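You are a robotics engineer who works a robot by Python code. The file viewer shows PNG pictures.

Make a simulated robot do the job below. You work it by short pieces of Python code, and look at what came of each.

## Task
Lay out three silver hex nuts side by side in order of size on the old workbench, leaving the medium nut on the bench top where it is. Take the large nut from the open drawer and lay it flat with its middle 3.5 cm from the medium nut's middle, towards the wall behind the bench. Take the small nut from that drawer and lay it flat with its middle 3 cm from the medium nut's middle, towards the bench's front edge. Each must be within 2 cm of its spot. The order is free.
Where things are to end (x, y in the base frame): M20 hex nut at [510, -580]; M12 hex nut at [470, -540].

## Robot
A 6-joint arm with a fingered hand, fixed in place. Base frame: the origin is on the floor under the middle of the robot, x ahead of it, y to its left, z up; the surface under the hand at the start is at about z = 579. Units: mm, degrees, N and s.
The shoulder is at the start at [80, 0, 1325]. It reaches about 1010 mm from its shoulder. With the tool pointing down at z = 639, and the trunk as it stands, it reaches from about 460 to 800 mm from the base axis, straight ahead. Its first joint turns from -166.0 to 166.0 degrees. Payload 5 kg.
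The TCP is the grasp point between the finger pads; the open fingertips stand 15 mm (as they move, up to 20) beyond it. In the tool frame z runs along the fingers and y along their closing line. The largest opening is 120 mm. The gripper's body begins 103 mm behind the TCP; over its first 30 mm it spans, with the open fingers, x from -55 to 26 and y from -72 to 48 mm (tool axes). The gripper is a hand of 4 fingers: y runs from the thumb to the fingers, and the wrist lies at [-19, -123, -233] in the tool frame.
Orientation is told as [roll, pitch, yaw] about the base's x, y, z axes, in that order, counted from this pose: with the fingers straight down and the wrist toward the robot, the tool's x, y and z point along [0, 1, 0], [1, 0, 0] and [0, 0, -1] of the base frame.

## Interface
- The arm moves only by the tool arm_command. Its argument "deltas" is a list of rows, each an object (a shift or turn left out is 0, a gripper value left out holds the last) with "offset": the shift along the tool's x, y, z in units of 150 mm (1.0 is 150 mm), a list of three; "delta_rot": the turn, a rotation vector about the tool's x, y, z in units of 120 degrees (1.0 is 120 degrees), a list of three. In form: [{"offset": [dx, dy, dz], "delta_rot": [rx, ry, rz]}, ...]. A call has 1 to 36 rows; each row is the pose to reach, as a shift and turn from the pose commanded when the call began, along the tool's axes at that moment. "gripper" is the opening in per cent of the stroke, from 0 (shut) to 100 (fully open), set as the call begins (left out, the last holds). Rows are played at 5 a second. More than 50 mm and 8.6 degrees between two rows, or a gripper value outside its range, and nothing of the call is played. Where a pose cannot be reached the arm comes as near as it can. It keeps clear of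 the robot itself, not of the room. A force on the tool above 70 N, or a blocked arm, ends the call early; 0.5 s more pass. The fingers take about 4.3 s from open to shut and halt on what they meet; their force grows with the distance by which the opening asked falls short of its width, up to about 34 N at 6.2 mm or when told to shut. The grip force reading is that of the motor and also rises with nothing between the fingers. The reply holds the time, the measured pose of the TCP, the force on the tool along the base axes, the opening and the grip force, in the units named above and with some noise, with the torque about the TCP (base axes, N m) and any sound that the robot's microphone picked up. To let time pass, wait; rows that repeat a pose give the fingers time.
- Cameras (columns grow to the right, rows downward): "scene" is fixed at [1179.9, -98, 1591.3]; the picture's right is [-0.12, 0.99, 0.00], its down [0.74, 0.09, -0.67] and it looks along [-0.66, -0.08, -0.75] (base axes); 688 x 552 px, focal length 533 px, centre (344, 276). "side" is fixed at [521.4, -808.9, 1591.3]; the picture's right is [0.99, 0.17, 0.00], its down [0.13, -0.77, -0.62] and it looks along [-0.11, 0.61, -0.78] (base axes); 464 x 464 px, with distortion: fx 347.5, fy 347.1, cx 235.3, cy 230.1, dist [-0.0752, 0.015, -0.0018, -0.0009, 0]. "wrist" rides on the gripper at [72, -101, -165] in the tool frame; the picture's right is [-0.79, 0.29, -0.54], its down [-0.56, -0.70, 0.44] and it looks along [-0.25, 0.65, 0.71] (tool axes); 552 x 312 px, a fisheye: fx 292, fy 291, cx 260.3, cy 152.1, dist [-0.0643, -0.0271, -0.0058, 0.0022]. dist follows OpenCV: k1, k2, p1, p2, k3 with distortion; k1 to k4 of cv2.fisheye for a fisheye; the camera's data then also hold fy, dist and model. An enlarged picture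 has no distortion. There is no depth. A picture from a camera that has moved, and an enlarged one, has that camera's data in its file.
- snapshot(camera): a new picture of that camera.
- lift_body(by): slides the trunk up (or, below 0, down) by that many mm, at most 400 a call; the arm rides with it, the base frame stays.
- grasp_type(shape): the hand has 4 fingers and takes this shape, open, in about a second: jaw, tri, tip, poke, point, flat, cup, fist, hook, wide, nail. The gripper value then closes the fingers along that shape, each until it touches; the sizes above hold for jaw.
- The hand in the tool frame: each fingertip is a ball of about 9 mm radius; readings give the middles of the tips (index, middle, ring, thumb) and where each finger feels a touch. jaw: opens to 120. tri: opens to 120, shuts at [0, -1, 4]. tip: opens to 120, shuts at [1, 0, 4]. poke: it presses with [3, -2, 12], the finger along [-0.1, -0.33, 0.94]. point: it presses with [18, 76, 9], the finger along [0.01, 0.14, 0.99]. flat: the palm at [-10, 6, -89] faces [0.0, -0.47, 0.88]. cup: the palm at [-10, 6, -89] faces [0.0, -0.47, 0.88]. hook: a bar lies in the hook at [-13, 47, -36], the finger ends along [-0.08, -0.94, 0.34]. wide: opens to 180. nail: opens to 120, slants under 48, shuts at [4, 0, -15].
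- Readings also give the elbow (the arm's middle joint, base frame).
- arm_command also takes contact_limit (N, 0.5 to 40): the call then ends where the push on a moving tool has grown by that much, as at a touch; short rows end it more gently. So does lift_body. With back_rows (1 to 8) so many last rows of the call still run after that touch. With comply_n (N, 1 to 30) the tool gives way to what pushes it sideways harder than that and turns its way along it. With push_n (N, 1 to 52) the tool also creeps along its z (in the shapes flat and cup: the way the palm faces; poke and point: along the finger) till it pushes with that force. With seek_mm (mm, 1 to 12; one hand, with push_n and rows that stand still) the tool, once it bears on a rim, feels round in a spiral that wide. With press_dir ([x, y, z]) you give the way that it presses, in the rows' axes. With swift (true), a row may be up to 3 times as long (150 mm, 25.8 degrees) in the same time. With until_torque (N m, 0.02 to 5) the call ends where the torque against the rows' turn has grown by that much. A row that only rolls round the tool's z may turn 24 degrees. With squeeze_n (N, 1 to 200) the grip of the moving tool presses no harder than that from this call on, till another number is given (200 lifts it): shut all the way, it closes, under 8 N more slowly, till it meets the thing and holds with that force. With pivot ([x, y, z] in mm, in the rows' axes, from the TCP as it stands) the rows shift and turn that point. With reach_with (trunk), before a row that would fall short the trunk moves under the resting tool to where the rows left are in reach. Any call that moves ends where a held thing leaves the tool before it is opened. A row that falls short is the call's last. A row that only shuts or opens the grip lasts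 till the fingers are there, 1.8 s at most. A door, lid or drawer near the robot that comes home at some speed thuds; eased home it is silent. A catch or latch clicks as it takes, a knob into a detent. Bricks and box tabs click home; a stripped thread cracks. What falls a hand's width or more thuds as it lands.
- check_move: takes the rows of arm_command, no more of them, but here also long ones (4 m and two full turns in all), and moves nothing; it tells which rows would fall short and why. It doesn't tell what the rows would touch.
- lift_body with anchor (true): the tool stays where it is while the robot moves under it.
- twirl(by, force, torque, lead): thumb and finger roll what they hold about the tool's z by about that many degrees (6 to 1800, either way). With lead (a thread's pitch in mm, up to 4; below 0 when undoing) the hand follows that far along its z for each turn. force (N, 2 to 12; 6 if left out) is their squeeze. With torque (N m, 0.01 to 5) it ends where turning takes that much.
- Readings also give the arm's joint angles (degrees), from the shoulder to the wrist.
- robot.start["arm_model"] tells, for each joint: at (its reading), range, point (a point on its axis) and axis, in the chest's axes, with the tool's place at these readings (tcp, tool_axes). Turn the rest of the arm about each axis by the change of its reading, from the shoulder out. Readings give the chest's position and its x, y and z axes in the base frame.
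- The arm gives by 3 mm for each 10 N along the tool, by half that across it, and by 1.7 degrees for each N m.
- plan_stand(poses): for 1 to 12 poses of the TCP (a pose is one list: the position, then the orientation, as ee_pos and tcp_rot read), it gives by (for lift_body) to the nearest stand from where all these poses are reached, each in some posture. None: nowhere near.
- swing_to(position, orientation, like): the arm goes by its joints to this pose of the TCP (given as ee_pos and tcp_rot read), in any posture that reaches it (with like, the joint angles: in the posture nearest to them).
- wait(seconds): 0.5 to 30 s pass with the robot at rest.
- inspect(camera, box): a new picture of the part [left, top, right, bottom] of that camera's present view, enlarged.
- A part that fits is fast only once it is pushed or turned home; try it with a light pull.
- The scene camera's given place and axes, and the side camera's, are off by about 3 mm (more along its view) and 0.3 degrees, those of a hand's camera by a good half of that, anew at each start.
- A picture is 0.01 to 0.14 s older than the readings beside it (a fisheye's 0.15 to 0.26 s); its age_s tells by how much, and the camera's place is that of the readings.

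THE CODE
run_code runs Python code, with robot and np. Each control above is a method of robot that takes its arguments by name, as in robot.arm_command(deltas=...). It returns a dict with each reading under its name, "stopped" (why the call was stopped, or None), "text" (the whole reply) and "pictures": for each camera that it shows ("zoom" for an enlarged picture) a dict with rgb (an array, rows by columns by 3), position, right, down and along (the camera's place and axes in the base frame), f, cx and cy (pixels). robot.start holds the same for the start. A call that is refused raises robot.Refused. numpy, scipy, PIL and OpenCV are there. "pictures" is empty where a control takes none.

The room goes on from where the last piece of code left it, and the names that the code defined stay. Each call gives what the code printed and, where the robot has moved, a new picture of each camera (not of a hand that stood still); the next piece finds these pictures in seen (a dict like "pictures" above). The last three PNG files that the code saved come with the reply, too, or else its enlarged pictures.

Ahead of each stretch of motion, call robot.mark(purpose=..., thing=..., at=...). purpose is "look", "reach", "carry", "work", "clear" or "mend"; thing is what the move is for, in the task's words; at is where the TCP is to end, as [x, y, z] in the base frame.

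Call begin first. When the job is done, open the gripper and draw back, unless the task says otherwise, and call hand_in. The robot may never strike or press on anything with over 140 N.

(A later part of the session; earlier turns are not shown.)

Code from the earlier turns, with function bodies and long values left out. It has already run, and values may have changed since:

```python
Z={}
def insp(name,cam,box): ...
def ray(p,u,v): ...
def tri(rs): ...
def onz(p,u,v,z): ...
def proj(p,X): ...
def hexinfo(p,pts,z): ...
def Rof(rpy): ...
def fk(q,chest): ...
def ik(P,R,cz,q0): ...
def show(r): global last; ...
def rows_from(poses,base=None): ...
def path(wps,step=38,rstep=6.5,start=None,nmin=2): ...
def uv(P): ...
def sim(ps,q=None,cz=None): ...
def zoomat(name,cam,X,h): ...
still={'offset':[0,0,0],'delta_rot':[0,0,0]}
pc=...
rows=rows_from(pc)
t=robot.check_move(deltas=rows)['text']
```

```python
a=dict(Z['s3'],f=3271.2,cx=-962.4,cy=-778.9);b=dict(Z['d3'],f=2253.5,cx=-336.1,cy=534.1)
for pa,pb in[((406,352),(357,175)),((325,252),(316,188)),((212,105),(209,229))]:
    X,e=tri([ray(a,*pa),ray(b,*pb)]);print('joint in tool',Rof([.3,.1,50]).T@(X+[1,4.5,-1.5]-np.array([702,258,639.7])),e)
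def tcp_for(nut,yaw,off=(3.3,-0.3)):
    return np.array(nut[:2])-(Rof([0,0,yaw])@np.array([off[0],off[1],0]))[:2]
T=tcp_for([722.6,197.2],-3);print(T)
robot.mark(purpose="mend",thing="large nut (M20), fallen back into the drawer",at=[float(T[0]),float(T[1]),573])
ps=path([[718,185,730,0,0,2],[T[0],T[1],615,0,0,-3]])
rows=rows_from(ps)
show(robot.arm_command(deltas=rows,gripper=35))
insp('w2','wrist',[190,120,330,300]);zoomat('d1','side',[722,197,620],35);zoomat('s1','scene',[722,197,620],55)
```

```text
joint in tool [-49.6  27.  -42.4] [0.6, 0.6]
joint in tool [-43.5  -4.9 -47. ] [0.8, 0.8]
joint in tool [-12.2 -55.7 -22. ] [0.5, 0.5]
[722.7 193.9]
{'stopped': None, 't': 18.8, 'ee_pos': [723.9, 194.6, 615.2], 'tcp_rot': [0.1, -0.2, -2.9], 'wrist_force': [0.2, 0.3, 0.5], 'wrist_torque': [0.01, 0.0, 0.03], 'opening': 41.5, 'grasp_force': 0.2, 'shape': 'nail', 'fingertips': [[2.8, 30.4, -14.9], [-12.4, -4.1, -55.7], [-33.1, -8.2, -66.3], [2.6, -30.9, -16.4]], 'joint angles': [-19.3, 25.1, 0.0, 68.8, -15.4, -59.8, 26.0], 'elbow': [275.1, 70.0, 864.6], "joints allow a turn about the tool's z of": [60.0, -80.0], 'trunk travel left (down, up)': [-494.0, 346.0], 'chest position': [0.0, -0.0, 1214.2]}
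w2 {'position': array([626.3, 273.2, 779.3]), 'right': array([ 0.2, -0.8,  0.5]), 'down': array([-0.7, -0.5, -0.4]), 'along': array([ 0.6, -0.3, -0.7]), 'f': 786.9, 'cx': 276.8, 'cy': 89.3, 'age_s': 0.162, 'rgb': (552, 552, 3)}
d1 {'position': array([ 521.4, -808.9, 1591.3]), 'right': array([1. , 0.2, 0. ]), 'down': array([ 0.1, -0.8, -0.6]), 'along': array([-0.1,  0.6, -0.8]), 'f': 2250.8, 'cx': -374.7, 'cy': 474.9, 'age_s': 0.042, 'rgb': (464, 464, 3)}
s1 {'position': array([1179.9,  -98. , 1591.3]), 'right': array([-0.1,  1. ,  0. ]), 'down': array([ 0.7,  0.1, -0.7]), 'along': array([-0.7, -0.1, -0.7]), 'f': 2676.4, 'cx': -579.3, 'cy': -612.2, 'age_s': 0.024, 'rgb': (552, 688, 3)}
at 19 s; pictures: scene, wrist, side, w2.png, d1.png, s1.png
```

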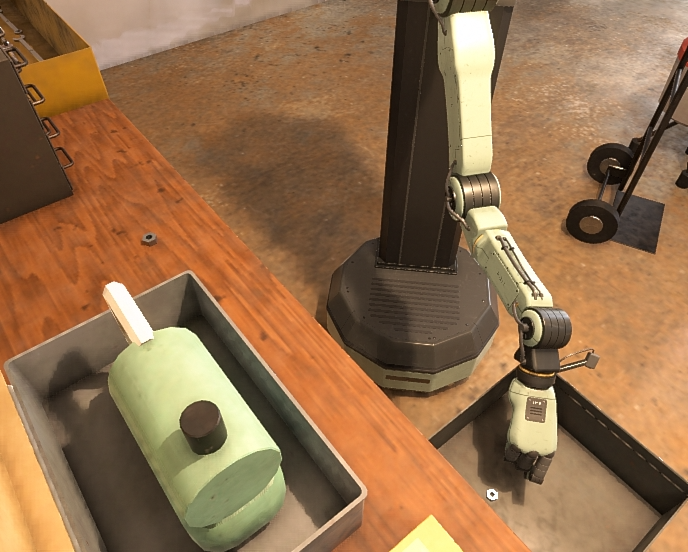

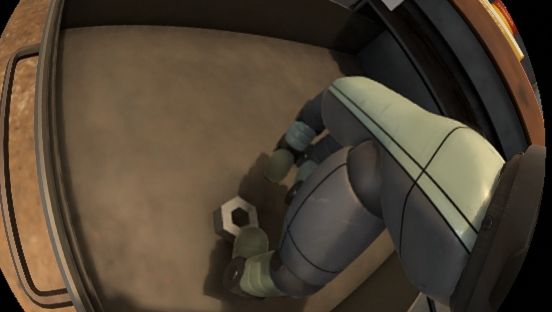

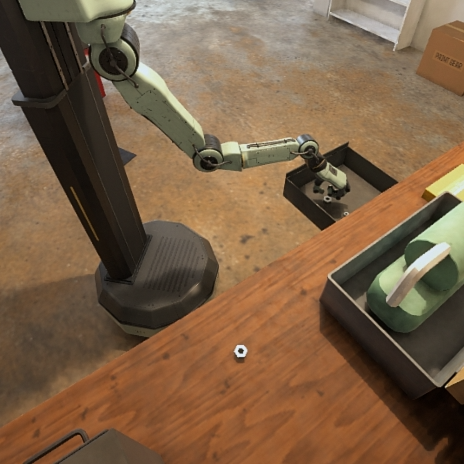

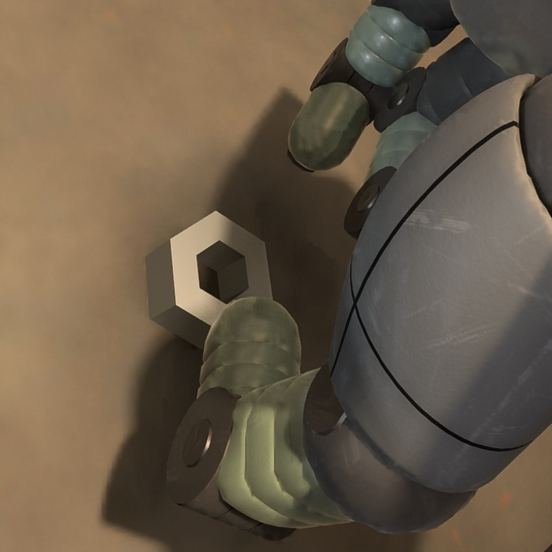

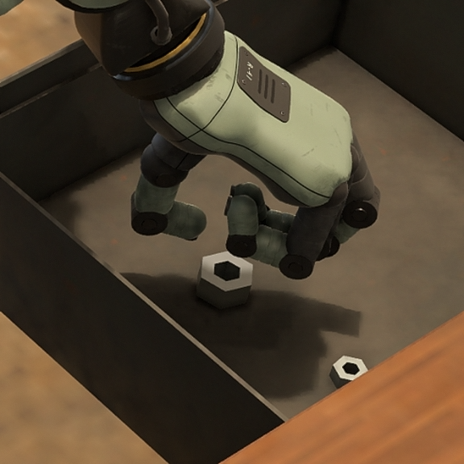

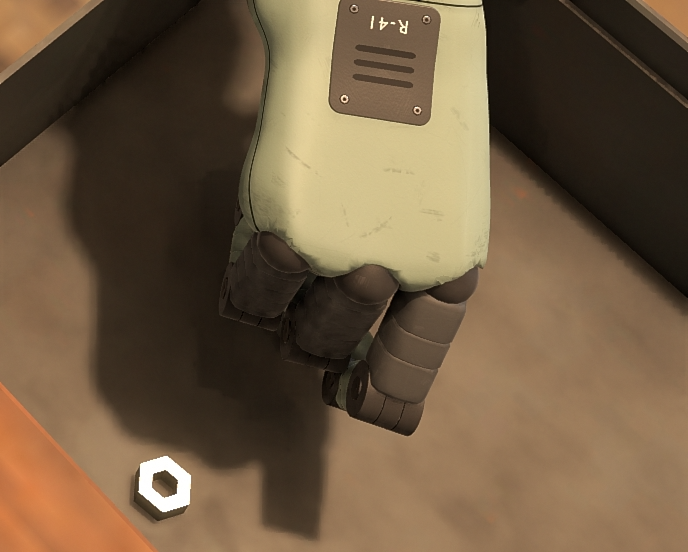

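```python
N=onz(Z['w2'],223,272,595);print(N)
V=np.array([onz(Z['w2'],u,v,595) for u,v in[(176,305),(170,239),(217,211),(265,241)]]);print((V[0]+V[3])/2,np.degrees(np.arctan2(*(V[3]-V[0])[[1,0]])))
T=tcp_for((N+(V[0]+V[3])/2)/2,-3,off=(3.0,0.3));print(T)
assert np.linalg.norm(T-np.array(last['ee_pos'][:2]))<5
ps=[[T[0],T[1],z,0,0,-3] for z in(607,595,584,578,575.5)]
show(robot.arm_command(deltas=rows_from(ps)))
for k in range(2):
    if last['wrist_force'][2]>1.8:break
    show(robot.arm_command(deltas=[still]*4,push_n=3))
show(robot.arm_command(deltas=[still]*6,push_n=3,gripper=0,squeeze_n=5))
g0=insp('g0','wrist',[220,150,310,250]);zoomat('d1','side',[722,197,600],30)
```

```text
[724.7 196.7 595. ]
[725.  196.7 595. ] -32.576147356929035
[724.4 193.7]
{'stopped': None, 't': 20.1, 'ee_pos': [723.1, 193.7, 574.8], 'tcp_rot': [-0.2, 0.2, -3.1], 'wrist_force': [0.0, 0.2, 0.3], 'wrist_torque': [0.01, 0.02, 0.0], 'opening': 41.5, 'grasp_force': 0.1, 'shape': 'nail', 'fingertips': [[2.8, 30.4, -14.9], [-12.4, -4.1, -55.7], [-33.1, -8.2, -66.3], [2.6, -30.9, -16.4]], 'joint angles': [-19.2, 26.1, 0.0, 60.8, -16.5, -53.4, 28.0], 'elbow': [283.3, 68.2, 864.3], "joints allow a turn about the tool's z of": [50.0, -70.0], 'trunk travel left (down, up)': [-494.0, 346.0], 'chest position': [-0.1, -0.0, 1214.2]}
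{'stopped': None, 't': 21.4, 'ee_pos': [724.2, 194.1, 573.6], 'tcp_rot': [0.0, 0.1, -3.0], 'wrist_force': [-0.2, -0.6, 5.7], 'mean force': [0.1, -0.36, 1.7], 'wrist_torque': [-0.03, -0.09, -0.02], 'opening': 41.6, 'grasp_force': 0.1, 'shape': 'nail', 'fingertips': [[2.8, 30.4, -14.9], [-12.4, -4.1, -55.7], [-33.1, -8.2, -66.3], [2.6, -30.9, -16.4]], 'touch': [[7.3, 25.2, -6.2], None, None, None], 'joint angles': [-19.2, 26.2, 0.0, 60.2, -16.6, -52.8, 28.3], 'elbow': [283.3, 68.2, 864.3], "joints allow a turn about the tool's z of": [50.0, -70.0], 'trunk travel left (down, up)': [-494.0, 346.0], 'chest position': [-0.9, -0.4, 1214.1]}
{'stopped': None, 't': 23.6, 'ee_pos': [722.1, 194.8, 574.3], 'tcp_rot': [0.0, 0.1, -3.0], 'wrist_force': [-1.3, 0.1, 3.5], 'mean force': [-0.63, -0.23, 3.16], 'wrist_torque': [0.02, -0.09, 0.04], 'opening': 24.8, 'grasp_force': 4.6, 'shape': 'nail', 'fingertips': [[3.9, 21.0, -15.5], [-12.3, -3.4, -66.9], [-32.9, -5.5, -75.8], [2.6, -23.5, -16.2]], 'touch': [[4.7, 14.4, -10.7], None, None, [2.8, -15.5, -16.6]], 'joint angles': [-19.2, 26.1, 0.0, 60.4, -16.6, -53.0, 28.2], 'elbow': [283.3, 68.2, 864.3], "joints allow a turn about the tool's z of": [50.0, -70.0], 'trunk travel left (down, up)': [-494.0, 346.0], 'chest position': [-0.8, -0.4, 1214.0]}
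g0 {'position': array([626.5, 271.7, 739.6]), 'right': array([ 0.2, -0.8,  0.5]), 'down': array([-0.7, -0.5, -0.4]), 'along': array([ 0.6, -0.3, -0.7]), 'f': 1513.3, 'cx': 249.3, 'cy': 11.2, 'age_s': 0.155, 'rgb': (552, 552, 3)}
d1 {'position': array([ 521.4, -808.9, 1591.3]), 'right': array([1. , 0.2, 0. ]), 'down': array([ 0.1, -0.8, -0.6]), 'along': array([-0.1,  0.6, -0.8]), 'f': 2629.1, 'cx': -468.0, 'cy': 484.7, 'age_s': 0.035, 'rgb': (464, 464, 3)}
at 24 s; pictures: scene, wrist, side, g0.png, d1.png
```

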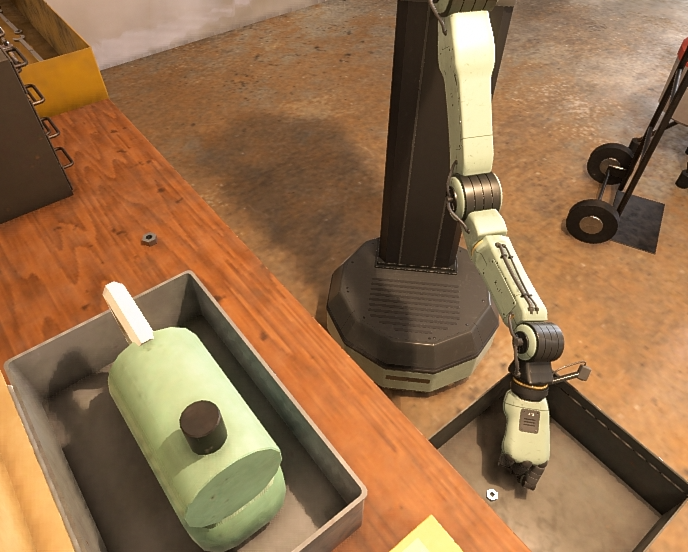

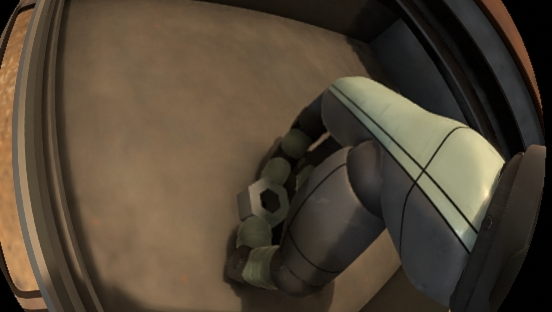

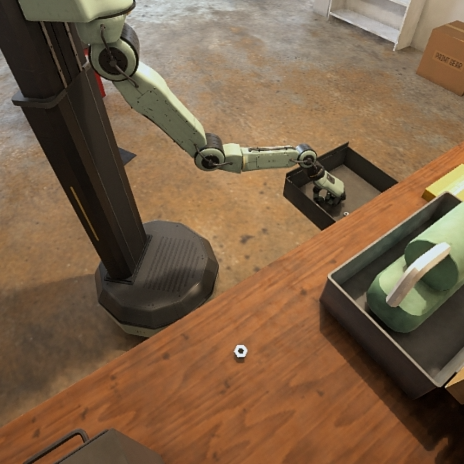

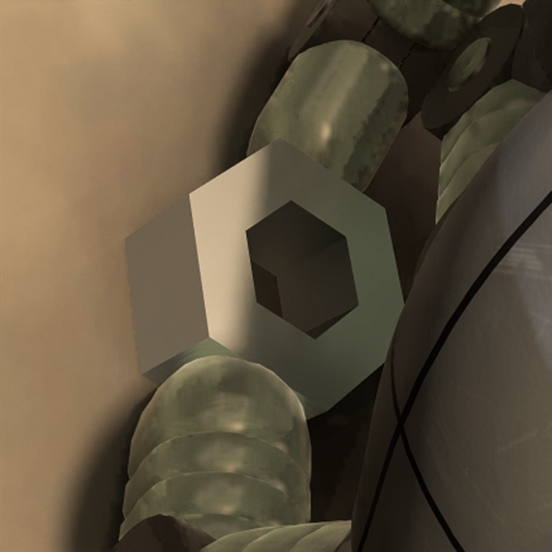

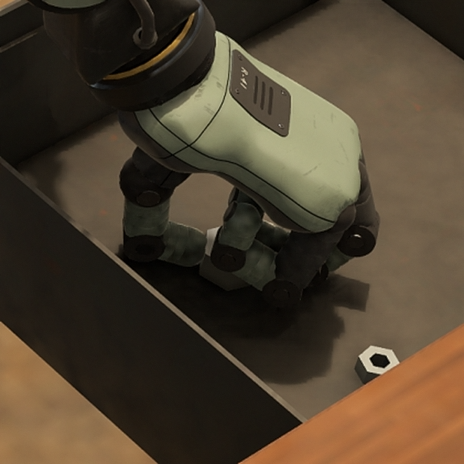

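```python
robot.mark(purpose="carry",thing="large nut (M20)",at=[516,-588,856])
P=last['ee_pos']
dz=np.cumsum([8]*5+[11,14,16,16,16,16,16,14,10,5])
ps=[[P[0],P[1],P[2]+d]+last['tcp_rot'] for d in dz]
show(robot.arm_command(deltas=rows_from(ps),squeeze_n=5))
g1=insp('g1','wrist',[220,150,310,250])
```

```text
{'stopped': None, 't': 26.9, 'ee_pos': [722.6, 194.2, 747.6], 'tcp_rot': [0.0, 0.2, -3.0], 'wrist_force': [0.0, 0.5, -0.3], 'wrist_torque': [-0.02, 0.0, 0.02], 'opening': 25.1, 'grasp_force': 4.6, 'shape': 'nail', 'fingertips': [[3.9, 21.0, -15.5], [-12.3, -3.4, -66.9], [-33.0, -5.0, -75.8], [3.1, -23.1, -15.8]], 'touch': [[3.5, 15.4, -14.5], None, None, [2.8, -15.6, -16.5]], 'joint angles': [-19.2, 28.0, 0.0, 86.5, -13.4, -80.2, 20.4], 'elbow': [293.6, 73.1, 873.0], "joints allow a turn about the tool's z of": [90.0, -110.0], 'trunk travel left (down, up)': [-494.0, 346.0], 'chest position': [-0.3, 0.8, 1213.9]}
g1 {'position': array([627.9, 273. , 911.9]), 'right': array([ 0.2, -0.8,  0.5]), 'down': array([-0.7, -0.5, -0.4]), 'along': array([ 0.6, -0.3, -0.7]), 'f': 1513.3, 'cx': 249.3, 'cy': 11.2, 'age_s': 0.173, 'rgb': (552, 552, 3)}
at 27 s; pictures: scene, wrist, side, g1.png
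```

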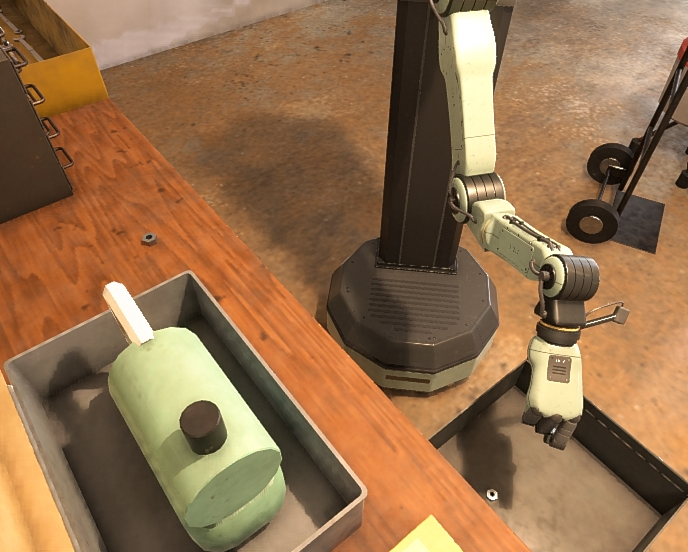

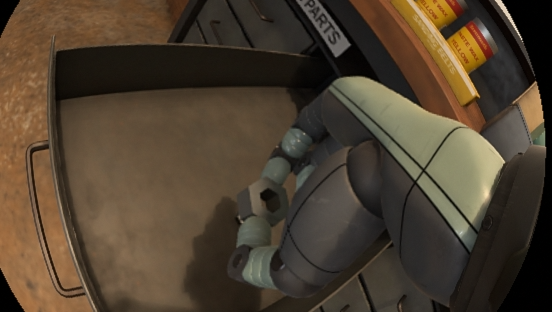

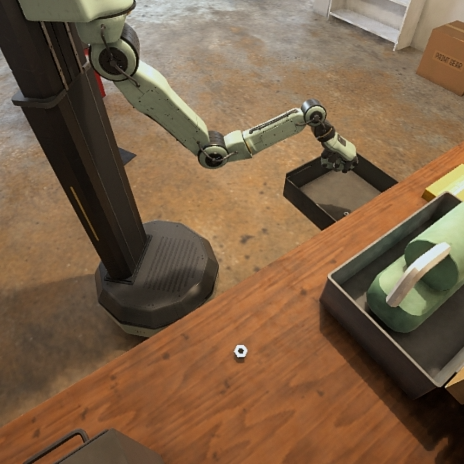

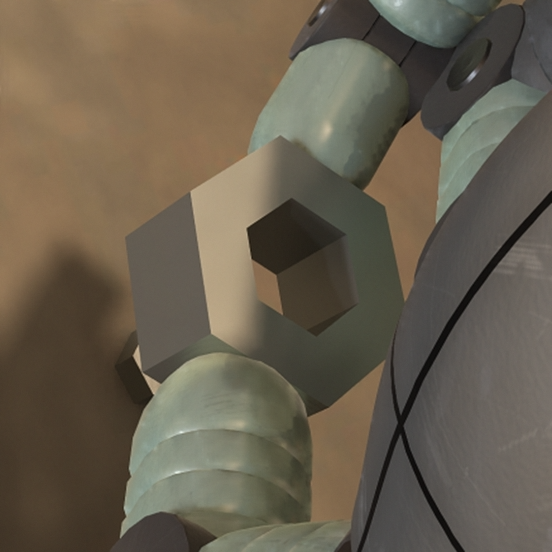

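```python
pc=path([[765,95,880,0,0,-1],[790,-70,908,0,0,2],[700,-200,906,0,0,5],[602,-315,905,0,0,8],[538,-455,905,0,0,14],[516,-588,885,0,0,22]],step=28)
print(len(pc));sim(pc[::2])
if len(pc)<=36:
  rows=rows_from(pc);t=robot.check_move(deltas=rows)['text'];print(t)
  if t.startswith('every row'):
    show(robot.arm_command(deltas=rows,squeeze_n=5))
    insp('w2','wrist',[160,120,330,300]);zoomat('d1','side',[500,-570,880],50);zoomat('s1','scene',[500,-570,880],45)
```

```text
37
[724.6 191.6 754.8   0.    0.2  -2.9] uv [376.9 647.8] q [-18.9  28.6  87.3 -13.  -81.3  19.8] 0.0 el [157.1 261.7 875. ]
[734.3 176.5 789.8   0.    0.1  -2.6] uv [394.4 644. ] q [-17.   31.   89.4 -11.7 -85.2  16.9] 0.0 el [170.3 270.8 884.9]
[747.6 148.7 835.5   0.    0.1  -2.1] uv [423.5 633.8] q [-13.8  34.5  91.4  -9.5 -90.1  12.8] 0.0 el [192.5 281.1 900.6]
[760.8 110.3 872.4   0.    0.   -1.3] uv [460. 616.] q [ -9.5  37.9  92.2  -6.5 -93.5   8.3] 0.0 el [219.2 284.8 916.4]
[773.1  60.  890.6   0.    0.   -0.4] uv [504.3 589.1] q [ -4.1  40.   91.5  -2.7 -94.6   3.4] 0.0 el [247.2 277.  927.3]
[782.9   6.8 901.3   0.    0.    0.6] uv [548.8 558.4] q [  1.4  41.9  89.7   1.2 -94.7  -1.5] 0.0 el [274.3 264.1 937.2]
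[789.2 -47.6 907.3   0.    0.    1.6] uv [591.7 524.4] q [  6.8  43.7  87.3   5.  -94.3  -6.3] 0.0 el [299.7 247.6 946.5]
[ 781.9 -101.4  907.8    0.     0.     2.7] uv [624.6 481.2] q [ 12.3  44.1  86.7   9.  -94.6 -11.3] 0.0 el [318.2 224.5 948.5]
[ 749.3 -145.7  907.     0.     0.     3.7] uv [632.8 426.8] q [ 17.5  41.8  91.3  12.7 -97.8 -15.5] 0.0 el [322.6 195.  936.1]
[ 711.6 -186.   906.2    0.     0.     4.7] uv [634.7 371.7] q [  22.9   39.4   96.    16.5 -101.3  -19.3] 0.0 el [323.6 165.2 924.1]
[ 676.1 -228.1  905.7    0.     0.     5.7] uv [639.4 316.8] q [  28.6   38.    98.8   20.4 -104.   -23.4] 0.0 el [326.4 135.9 917.3]
[ 638.4 -268.3  905.2    0.     0.     6.7] uv [641.1 261.7] q [  34.5   37.   100.9   24.4 -106.8  -27.5] 0.0 el [327.8 106.6 912.2]
[ 604.2 -311.5  905.     0.     0.     7.9] uv [647.5 207. ] q [  40.6   37.1  100.6   28.4 -108.8  -32.2] 0.0 el [332.2  77.6 912.8]
[ 576.6 -359.2  905.     0.     0.     9.6] uv [661.7 153.7] q [  46.5   38.9   97.    32.1 -109.8  -37.9] 0.0 el [341.9  49.1 921.3]
[ 553.1 -409.1  905.     0.     0.    11.8] uv [680.4 101.8] q [  51.8   41.8   90.7   35.  -110.1  -44.6] 0.0 el [354.9  21.1 936.6]
[ 536.4 -461.6  904.9    0.     0.    14.3] uv [705.7  52.9] q [  56.2   46.5   81.1   36.9 -109.1  -52.3] 0.0 el [372.2  -5.8 961.7]
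[ 524.7 -515.2  899.5    0.     0.    17.3] uv [735.3   6.8] q [  59.7   52.5   67.3   37.7 -106.3  -61.7] 0.0 el [391.8 -31.4 997. ]
[ 517.6 -564.9  889.9    0.     0.    20.5] uv [765.5 -33.5] q [  62.3   60.6   48.5   37.4 -101.   -72.6] 0.0 el [ 413.5  -54.3 1048.1]
[ 516. -588.  885.    0.    0.   22.] uv [780.6 -50.9] q [ 63.2  66.9  34.3  37.1 -96.1 -79.4] 0.0 el [ 426.7  -65.1 1090. ]
at 27 s; pictures: none, as the robot has not moved
```

```python
pc=path([[765,95,880,0,0,-1],[786,-70,908,0,0,2],[700,-200,906,0,0,5],[602,-315,905,0,0,8],[538,-455,905,0,0,14],[516,-588,885,0,0,22]],step=28.7)
print(len(pc))
rows=rows_from(pc);t=robot.check_move(deltas=rows)['text'];print(t)
if t.startswith('every row'):
    show(robot.arm_command(deltas=rows,squeeze_n=5))
    insp('w2','wrist',[160,120,330,300]);zoomat('d1','side',[500,-570,880],50);zoomat('s1','scene',[500,-570,880],45)
```

```text
36
every row is in reach
fingertips at the last pose, as now bent (base frame): [[531.0, -575.0, 900.0], [514.0, -598.0, 953.0], [520.0, -619.0, 962.0], [490.0, -592.0, 902.0]]
{'stopped': None, 't': 34.6, 'ee_pos': [513.2, -586.3, 884.4], 'tcp_rot': [0.0, 0.2, 21.5], 'wrist_force': [-0.7, 0.4, 0.0], 'wrist_torque': [-0.02, -0.01, -0.01], 'opening': 25.2, 'grasp_force': 4.6, 'shape': 'nail', 'fingertips': [[3.9, 21.0, -15.5], [-12.3, -3.4, -66.9], [-33.0, -5.0, -75.8], [3.1, -23.1, -15.8]], 'touch': [[4.6, 15.5, -15.2], None, None, [3.3, -15.7, -15.5]], 'joint angles': [63.3, 65.5, 0.0, 37.3, 36.9, -97.2, -78.3], 'elbow': [255.4, -344.1, 1080.7], "joints allow a turn about the tool's z of": [170.0, 0.0], 'trunk travel left (down, up)': [-494.0, 346.0], 'chest position': [-0.3, 0.4, 1213.9]}
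w2 {'position': array([ 393.5, -555.4, 1049.9]), 'right': array([ 0.6, -0.6,  0.5]), 'down': array([-0.4, -0.8, -0.4]), 'along': array([ 0.7,  0. , -0.7]), 'f': 761.9, 'cx': 327.0, 'cy': 88.7, 'age_s': 0.186, 'rgb': (552, 552, 3)}
d1 {'position': array([ 521.4, -808.9, 1591.3]), 'right': array([1. , 0.2, 0. ]), 'down': array([ 0.1, -0.8, -0.6]), 'along': array([-0.1,  0.6, -0.8]), 'f': 1549.6, 'cx': 191.5, 'cy': -331.7, 'age_s': 0.031, 'rgb': (464, 464, 3)}
s1 {'position': array([1179.9,  -98. , 1591.3]), 'right': array([-0.1,  1. ,  0. ]), 'down': array([ 0.7,  0.1, -0.7]), 'along': array([-0.7, -0.1, -0.7]), 'f': 3271.2, 'cx': 1589.1, 'cy': 509.1, 'age_s': 0.048, 'rgb': (552, 688, 3)}
at 35 s; pictures: scene, wrist, side, w2.png, d1.png, s1.png
```

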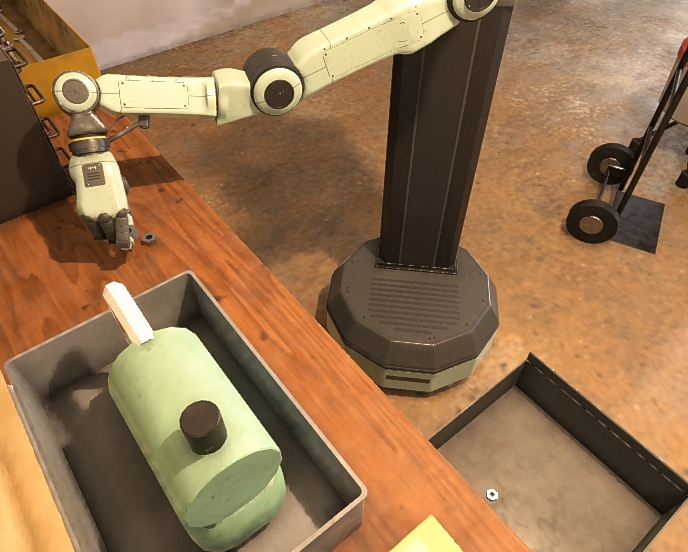

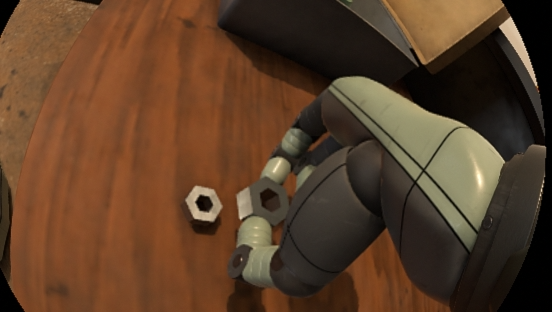

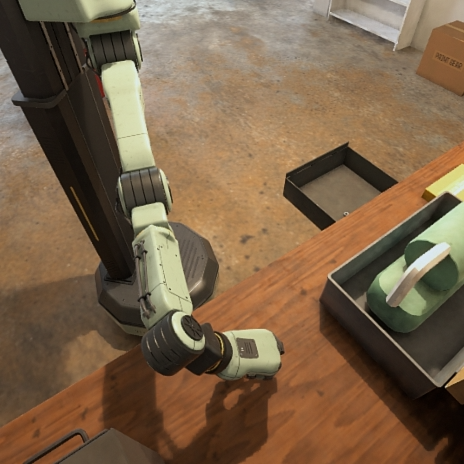

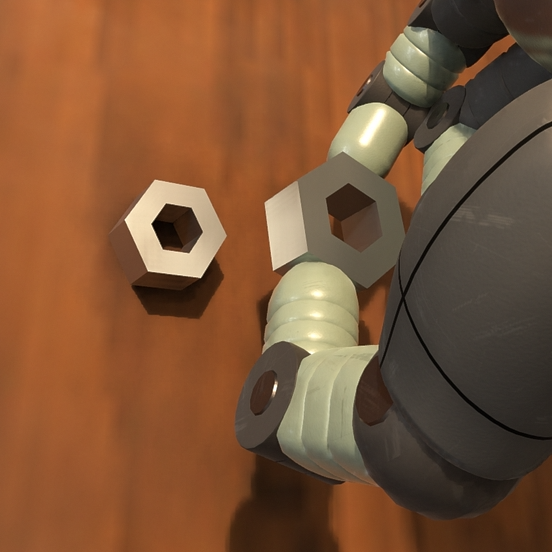

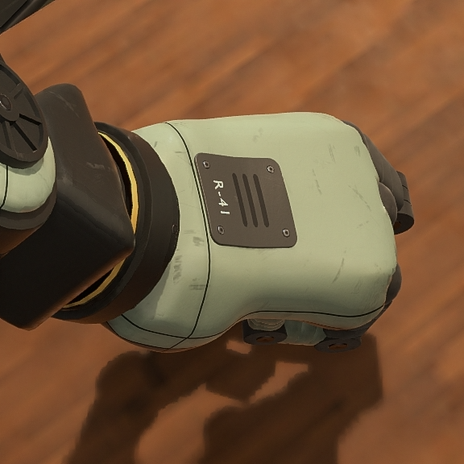

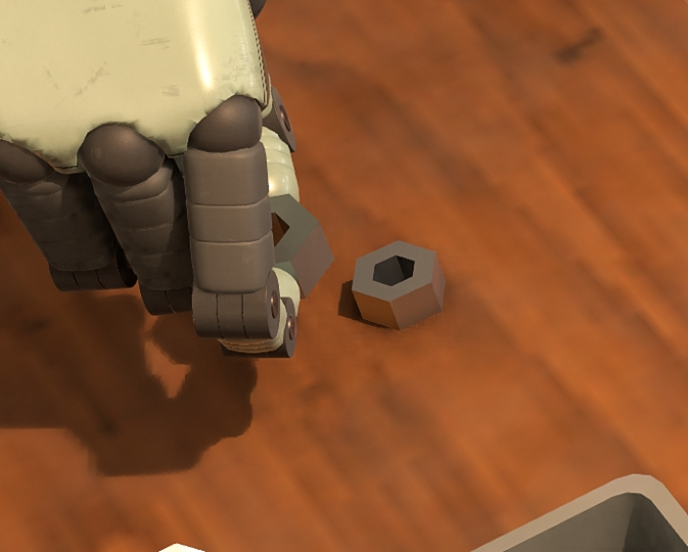

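```python
p=Z['w2']
for z in(872,874.4,877):
    hexinfo(p,[(156,180),(204,189),(226,236),(200,278),(148,271),(125,219)],z)
print(tri([ray(p,176.5,228),ray(Z['s_m'],334.5,254.5),ray(Z['d_m'],230,221.5)]))
zt=last['ee_pos'][2]+20.8
c=onz(p,354.5,217,zt);print('held',c,Rof(last['tcp_rot']).T@(c-last['ee_pos']))
print('vertical edge',tri([ray(p,273,271),(onz(p,307,251,zt),np.array([0,0,1.]))]),onz(p,307,251,zt))
```

```text
c [ 493.1 -558.6  872. ] r [13.8 14.  13.9 14.  14.  14. ] AF 24.2 vertex ang 14.2
c [ 491.7 -558.5  874.4] r [13.7 13.8 13.7 13.8 13.8 13.8] AF 23.9 vertex ang 14.2
c [ 490.3 -558.5  877. ] r [13.5 13.6 13.5 13.6 13.6 13.6] AF 23.5 vertex ang 14.2
(array([ 490.7, -559.6,  875. ]), [1.3, 0.6, 1.5])
held [ 514.  -583.7  905.2] [  2.1   1.6 -20.8]
vertical edge (array([ 496.5, -581.2,  889. ]), [0.1, 0.1]) [ 496.5 -581.1  905.2]
at 35 s; pictures: none, as the robot has not moved
```

```python
T=[516.0,-586.1]
ps=[[T[0],T[1],z,0,0,21.3] for z in(880,875,870,865,861.5,859.5,858.3,857.3,856.3,855.3,854.3)]
show(robot.arm_command(deltas=rows_from(ps),contact_limit=2.5,squeeze_n=5))
insp('w2','wrist',[160,120,330,300]);zoomat('s1','scene',[500,-570,880],45)
```

```text
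{'stopped': None, 't': 37.1, 'ee_pos': [515.5, -587.1, 856.0], 'tcp_rot': [-0.1, -0.2, 21.6], 'wrist_force': [0.3, 0.3, 0.0], 'wrist_torque': [0.0, -0.01, 0.01], 'opening': 25.2, 'grasp_force': 4.5, 'shape': 'nail', 'fingertips': [[3.9, 21.0, -15.5], [-12.3, -3.4, -66.9], [-33.0, -5.0, -75.8], [3.1, -23.1, -15.8]], 'touch': [[4.8, 15.2, -15.2], None, None, [3.1, -16.4, -15.7]], 'joint angles': [63.2, 65.1, 0.0, 33.0, 37.1, -93.1, -81.1], 'elbow': [253.4, -344.5, 1077.4], "joints allow a turn about the tool's z of": [170.0, 0.0], 'trunk travel left (down, up)': [-494.0, 346.0], 'chest position': [-0.3, 0.3, 1213.9]}
w2 {'position': array([ 395.3, -555.2, 1019.5]), 'right': array([ 0.6, -0.6,  0.5]), 'down': array([-0.4, -0.8, -0.4]), 'along': array([ 0.7,  0. , -0.7]), 'f': 761.9, 'cx': 327.0, 'cy': 88.7, 'age_s': 0.166, 'rgb': (552, 552, 3)}
s1 {'position': array([1179.9,  -98. , 1591.3]), 'right': array([-0.1,  1. ,  0. ]), 'down': array([ 0.7,  0.1, -0.7]), 'along': array([-0.7, -0.1, -0.7]), 'f': 3271.2, 'cx': 1589.1, 'cy': 509.1, 'age_s': 0.029, 'rgb': (552, 688, 3)}
at 37 s; pictures: scene, wrist, side, w2.png, s1.png
```

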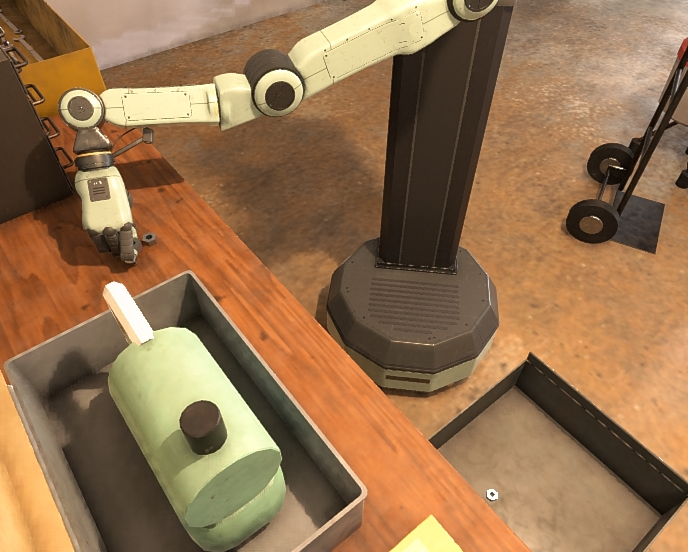

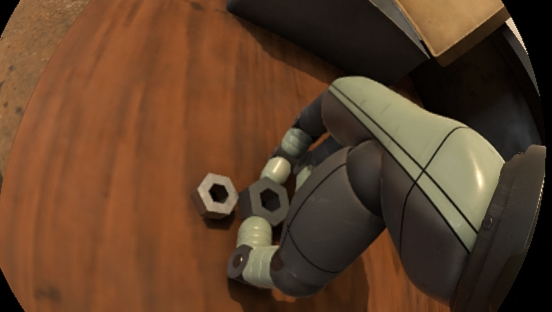

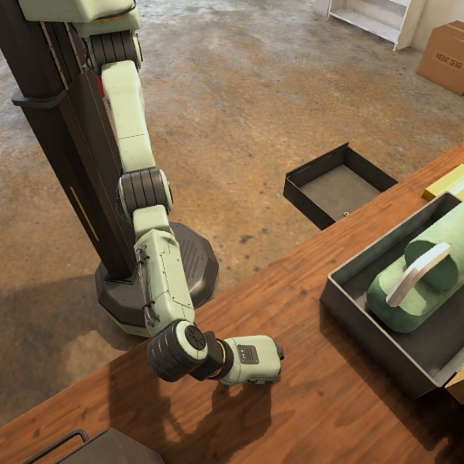

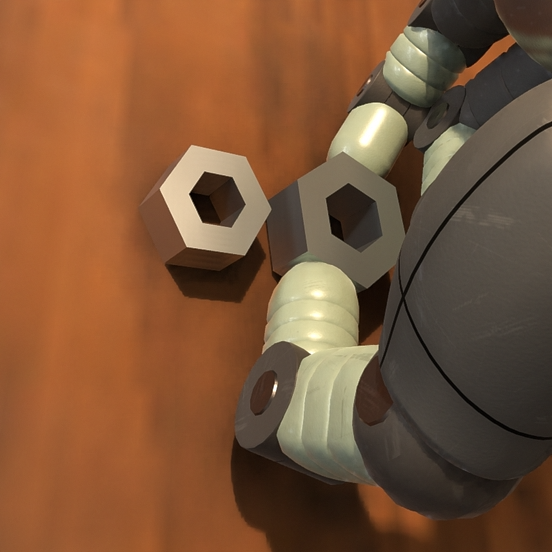

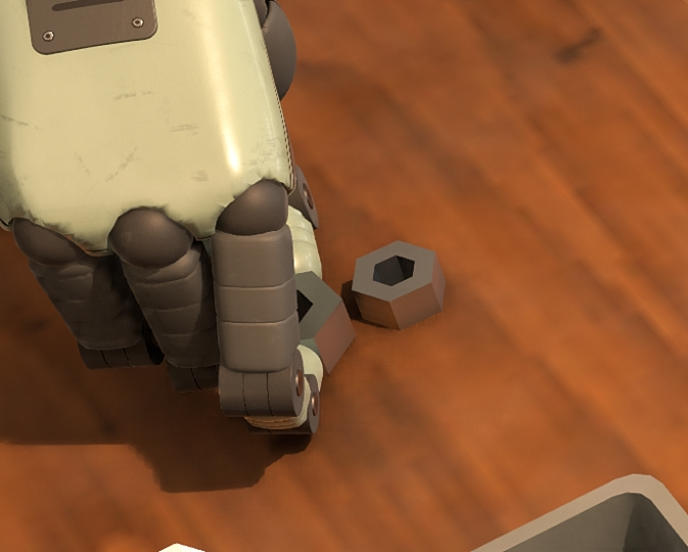

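```python
show(robot.arm_command(deltas=[still]*3,push_n=2))
robot.mark(purpose="clear",thing="large nut (M20)",at=[515,-587,905])
show(robot.arm_command(deltas=[still],gripper=34))
insp('w2','wrist',[160,120,330,300])
if last['opening']>36:
    P=last['ee_pos']
    ps=[[P[0],P[1],P[2]+d]+last['tcp_rot'] for d in(6,18,34,48)]
    show(robot.arm_command(deltas=rows_from(ps)))
    insp('w3','wrist',[160,120,330,300]);zoomat('s1','scene',[500,-570,880],45)
```

```text
{'stopped': None, 't': 38.0, 'ee_pos': [517.1, -586.6, 854.2], 'tcp_rot': [-0.2, -0.1, 21.7], 'wrist_force': [-0.8, 0.5, 2.6], 'mean force': [0.01, -0.11, 0.15], 'wrist_torque': [0.02, -0.03, 0.0], 'opening': 25.6, 'grasp_force': 5.2, 'shape': 'nail', 'fingertips': [[3.9, 21.0, -15.5], [-12.3, -3.4, -66.9], [-33.0, -5.0, -75.8], [3.1, -23.1, -15.8]], 'touch': [[3.5, 15.1, -13.3], None, None, [2.9, -16.5, -16.2]], 'joint angles': [63.2, 65.1, 0.0, 32.8, 37.1, -92.9, -81.2], 'elbow': [253.4, -344.5, 1077.4], "joints allow a turn about the tool's z of": [170.0, 0.0], 'trunk travel left (down, up)': [-494.0, 346.0], 'chest position': [-0.5, 0.6, 1214.0]}
{'stopped': None, 't': 39.5, 'ee_pos': [517.0, -586.5, 854.3], 'tcp_rot': [-0.2, -0.2, 21.7], 'wrist_force': [1.5, 0.4, 1.4], 'mean force': [-0.36, -0.11, 2.35], 'wrist_torque': [0.03, -0.07, -0.01], 'opening': 45.8, 'grasp_force': 4.6, 'shape': 'nail', 'fingertips': [[2.4, 31.7, -16.0], [-12.3, -5.0, -55.3], [-32.5, -9.0, -65.7], [3.0, -33.0, -17.8]], 'touch': [[6.8, 26.7, -6.8], None, None, None], 'joint angles': [63.2, 65.1, 0.0, 32.8, 37.2, -93.0, -81.2], 'elbow': [253.4, -344.5, 1077.4], "joints allow a turn about the tool's z of": [170.0, 0.0], 'trunk travel left (down, up)': [-494.0, 346.0], 'chest position': [-0.6, 0.7, 1213.9]}
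w2 {'position': array([ 395. , -556.5, 1017.1]), 'right': array([ 0.6, -0.6,  0.5]), 'down': array([-0.4, -0.8, -0.4]), 'along': array([ 0.7,  0. , -0.7]), 'f': 761.9, 'cx': 327.0, 'cy': 88.7, 'age_s': 0.155, 'rgb': (552, 552, 3)}
{'stopped': None, 't': 40.8, 'ee_pos': [516.5, -586.8, 900.2], 'tcp_rot': [-0.3, -0.2, 21.5], 'wrist_force': [0.0, 0.8, -0.4], 'wrist_torque': [0.03, -0.03, -0.01], 'opening': 41.1, 'grasp_force': 0.1, 'shape': 'nail', 'fingertips': [[2.6, 30.0, -14.9], [-11.8, -3.9, -55.9], [-33.7, -8.8, -65.5], [2.6, -29.3, -17.3]], 'joint angles': [63.2, 66.4, 0.0, 38.1, 37.4, -98.1, -77.2], 'elbow': [256.9, -345.5, 1088.0], "joints allow a turn about the tool's z of": [170.0, 0.0], 'trunk travel left (down, up)': [-494.0, 346.0], 'chest position': [-0.3, 0.4, 1213.9]}
w3 {'position': array([ 394.7, -555.2, 1066.1]), 'right': array([ 0.6, -0.6,  0.5]), 'down': array([-0.4, -0.8, -0.4]), 'along': array([ 0.7,  0. , -0.7]), 'f': 761.9, 'cx': 327.0, 'cy': 88.7, 'age_s': 0.182, 'rgb': (552, 552, 3)}
s1 {'position': array([1179.9,  -98. , 1591.3]), 'right': array([-0.1,  1. ,  0. ]), 'down': array([ 0.7,  0.1, -0.7]), 'along': array([-0.7, -0.1, -0.7]), 'f': 3271.2, 'cx': 1589.1, 'cy': 509.1, 'age_s': 0.044, 'rgb': (552, 688, 3)}
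at 41 s; pictures: scene, wrist, side, w2.png, w3.png, s1.png
```

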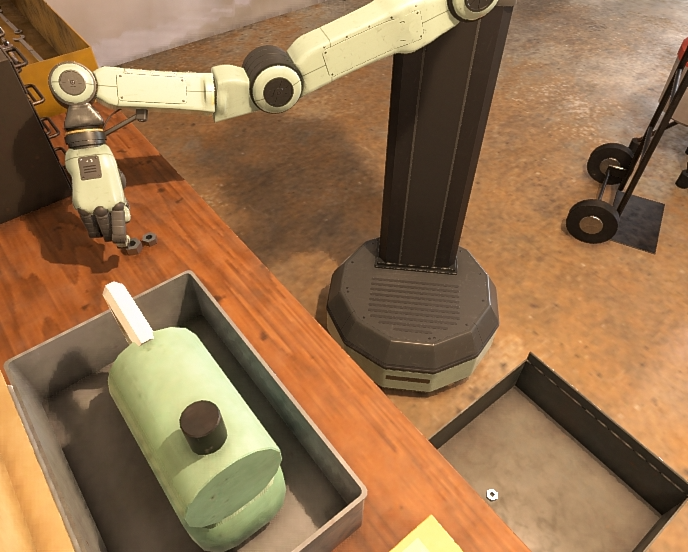

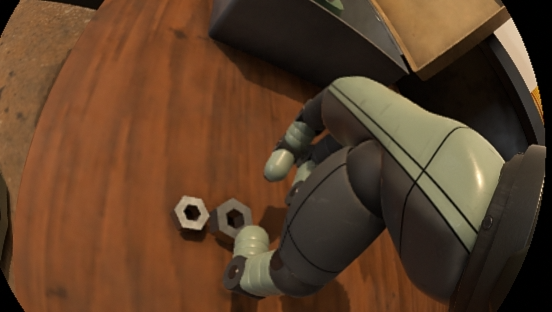

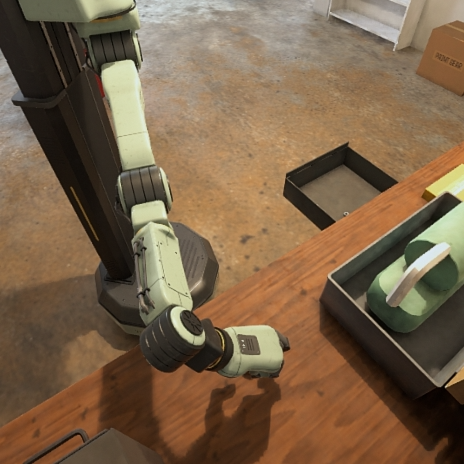

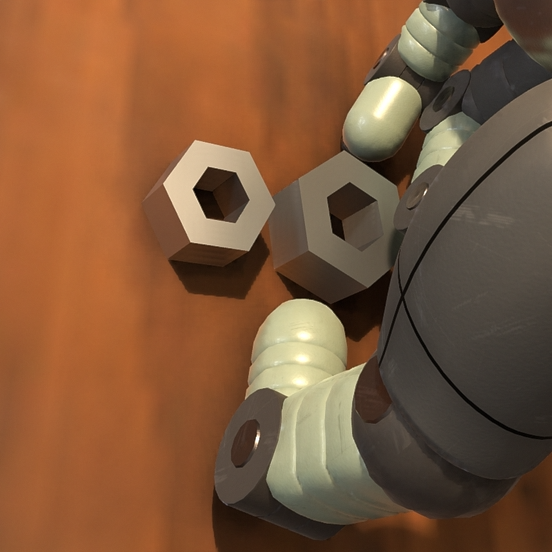

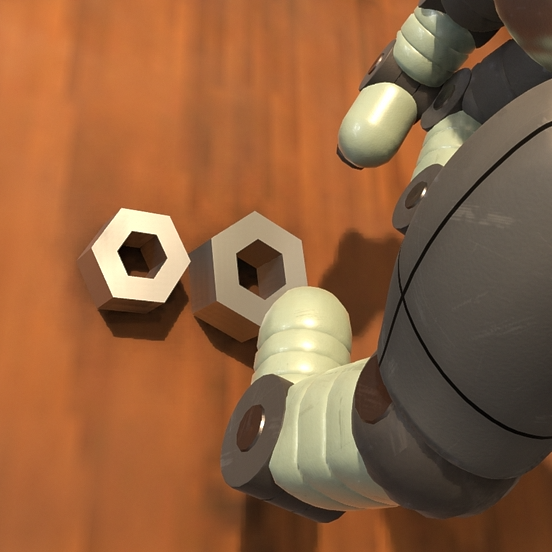

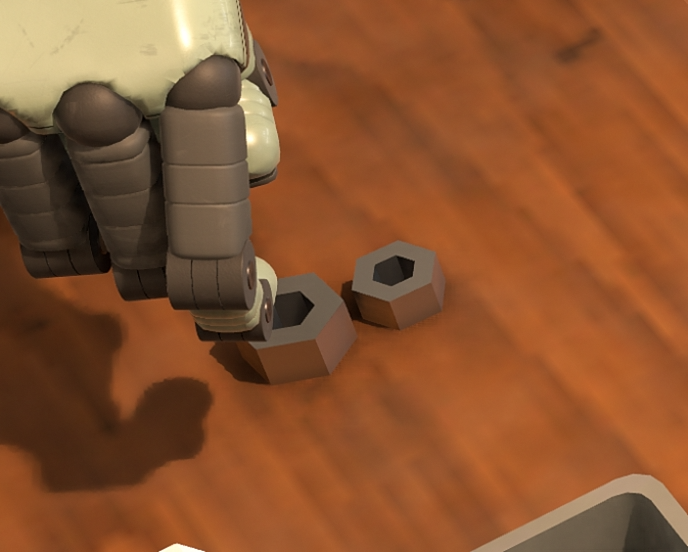

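```python
T=tcp_for([798,134.5],23.3,off=(3.8,0));print(T)
robot.mark(purpose="reach",thing="small nut (M12) in the open drawer",at=[float(T[0]),float(T[1]),574])
ps=path([[540,-450,920,0,0,14],[610,-260,922,0,0,8],[722,0,895,0,0,14],[783,112,775,0,0,21],[T[0],T[1],608,0,0,23.3]],step=42)
print(len(ps));print(np.array([uv(p) for p in ps]))
rows=rows_from(ps);t=robot.check_move(deltas=rows)['text'];print(t)
assert all(uv(p)[0]<520 or p[2]>885 for p in ps)
if t.startswith('every row'):
    show(robot.arm_command(deltas=rows,gripper=25))
    insp('w2','wrist',[190,120,330,300]);zoomat('d1','side',[798,134,620],35);zoomat('s1','scene',[798,134,620],55)
```

```text
[799.5 131. ]
26
[[772.8 -40.6 902.5]
 [758.4 -22.1 907.1]
 [737.7   6.4 913.3]
 [714.6  40.8 918.5]
 [692.5  76.2 920.3]
 [672.9 113.1 921. ]
 [655.5 151.1 921.5]
 [639.3 189.6 921.8]
 [623.4 228.2 922. ]
 [606.9 266.6 921.8]
 [590.6 305.  920.6]
 [574.5 343.5 918.3]
 [558.8 382.1 915. ]
 [543.5 420.7 910.5]
 [528.8 459.4 904.9]
 [514.8 498.1 897.7]
 [502.2 535.7 885.2]
 [491.7 568.9 862.3]
 [483.1 597.9 833.5]
 [476.7 621.9 800. ]
 [474.1 636.8 761.2]
 [473.3 646.5 720.6]
 [472.9 653.3 679.4]
 [472.7 656.8 643.8]
 [472.7 657.8 619.9]
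 [472.7 658.  608. ]]
every row is in reach
fingertips at the last pose, as now bent (base frame): [[825.0, 147.0, 625.0], [799.0, 119.0, 666.0], [804.0, 99.0, 675.0], [770.0, 123.0, 627.0]]
{'stopped': None, 't': 46.5, 'ee_pos': [797.3, 132.2, 610.3], 'tcp_rot': [0.3, 0.0, 23.3], 'wrist_force': [-1.4, -1.2, 0.0], 'wrist_torque': [0.03, 0.0, -0.03], 'opening': 30.5, 'grasp_force': 0.1, 'shape': 'nail', 'fingertips': [[3.5, 24.3, -15.4], [-10.6, -4.3, -55.6], [-33.7, -8.8, -65.5], [2.9, -24.9, -15.7]], 'joint angles': [-6.1, 38.2, 0.0, 45.6, 13.9, -49.0, -23.1], 'elbow': [359.7, 28.2, 920.0], "joints allow a turn about the tool's z of": [60.0, -20.0], 'trunk travel left (down, up)': [-494.0, 346.0], 'chest position': [-0.4, 0.7, 1213.9]}
w2 {'position': array([675.6, 159.3, 775.4]), 'right': array([ 0.6, -0.6,  0.5]), 'down': array([-0.4, -0.8, -0.4]), 'along': array([ 0.7,  0. , -0.7]), 'f': 786.9, 'cx': 276.8, 'cy': 89.3, 'age_s': 0.164, 'rgb': (552, 552, 3)}
d1 {'position': array([ 521.4, -808.9, 1591.3]), 'right': array([1. , 0.2, 0. ]), 'down': array([ 0.1, -0.8, -0.6]), 'along': array([-0.1,  0.6, -0.8]), 'f': 2237.1, 'cx': -502.4, 'cy': 382.4, 'age_s': 0.043, 'rgb': (464, 464, 3)}
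s1 {'position': array([1179.9,  -98. , 1591.3]), 'right': array([-0.1,  1. ,  0. ]), 'down': array([ 0.7,  0.1, -0.7]), 'along': array([-0.7, -0.1, -0.7]), 'f': 2676.4, 'cx': -423.8, 'cy': -797.9, 'age_s': 0.026, 'rgb': (552, 688, 3)}
at 47 s; pictures: scene, wrist, side, w2.png, d1.png, s1.png
```

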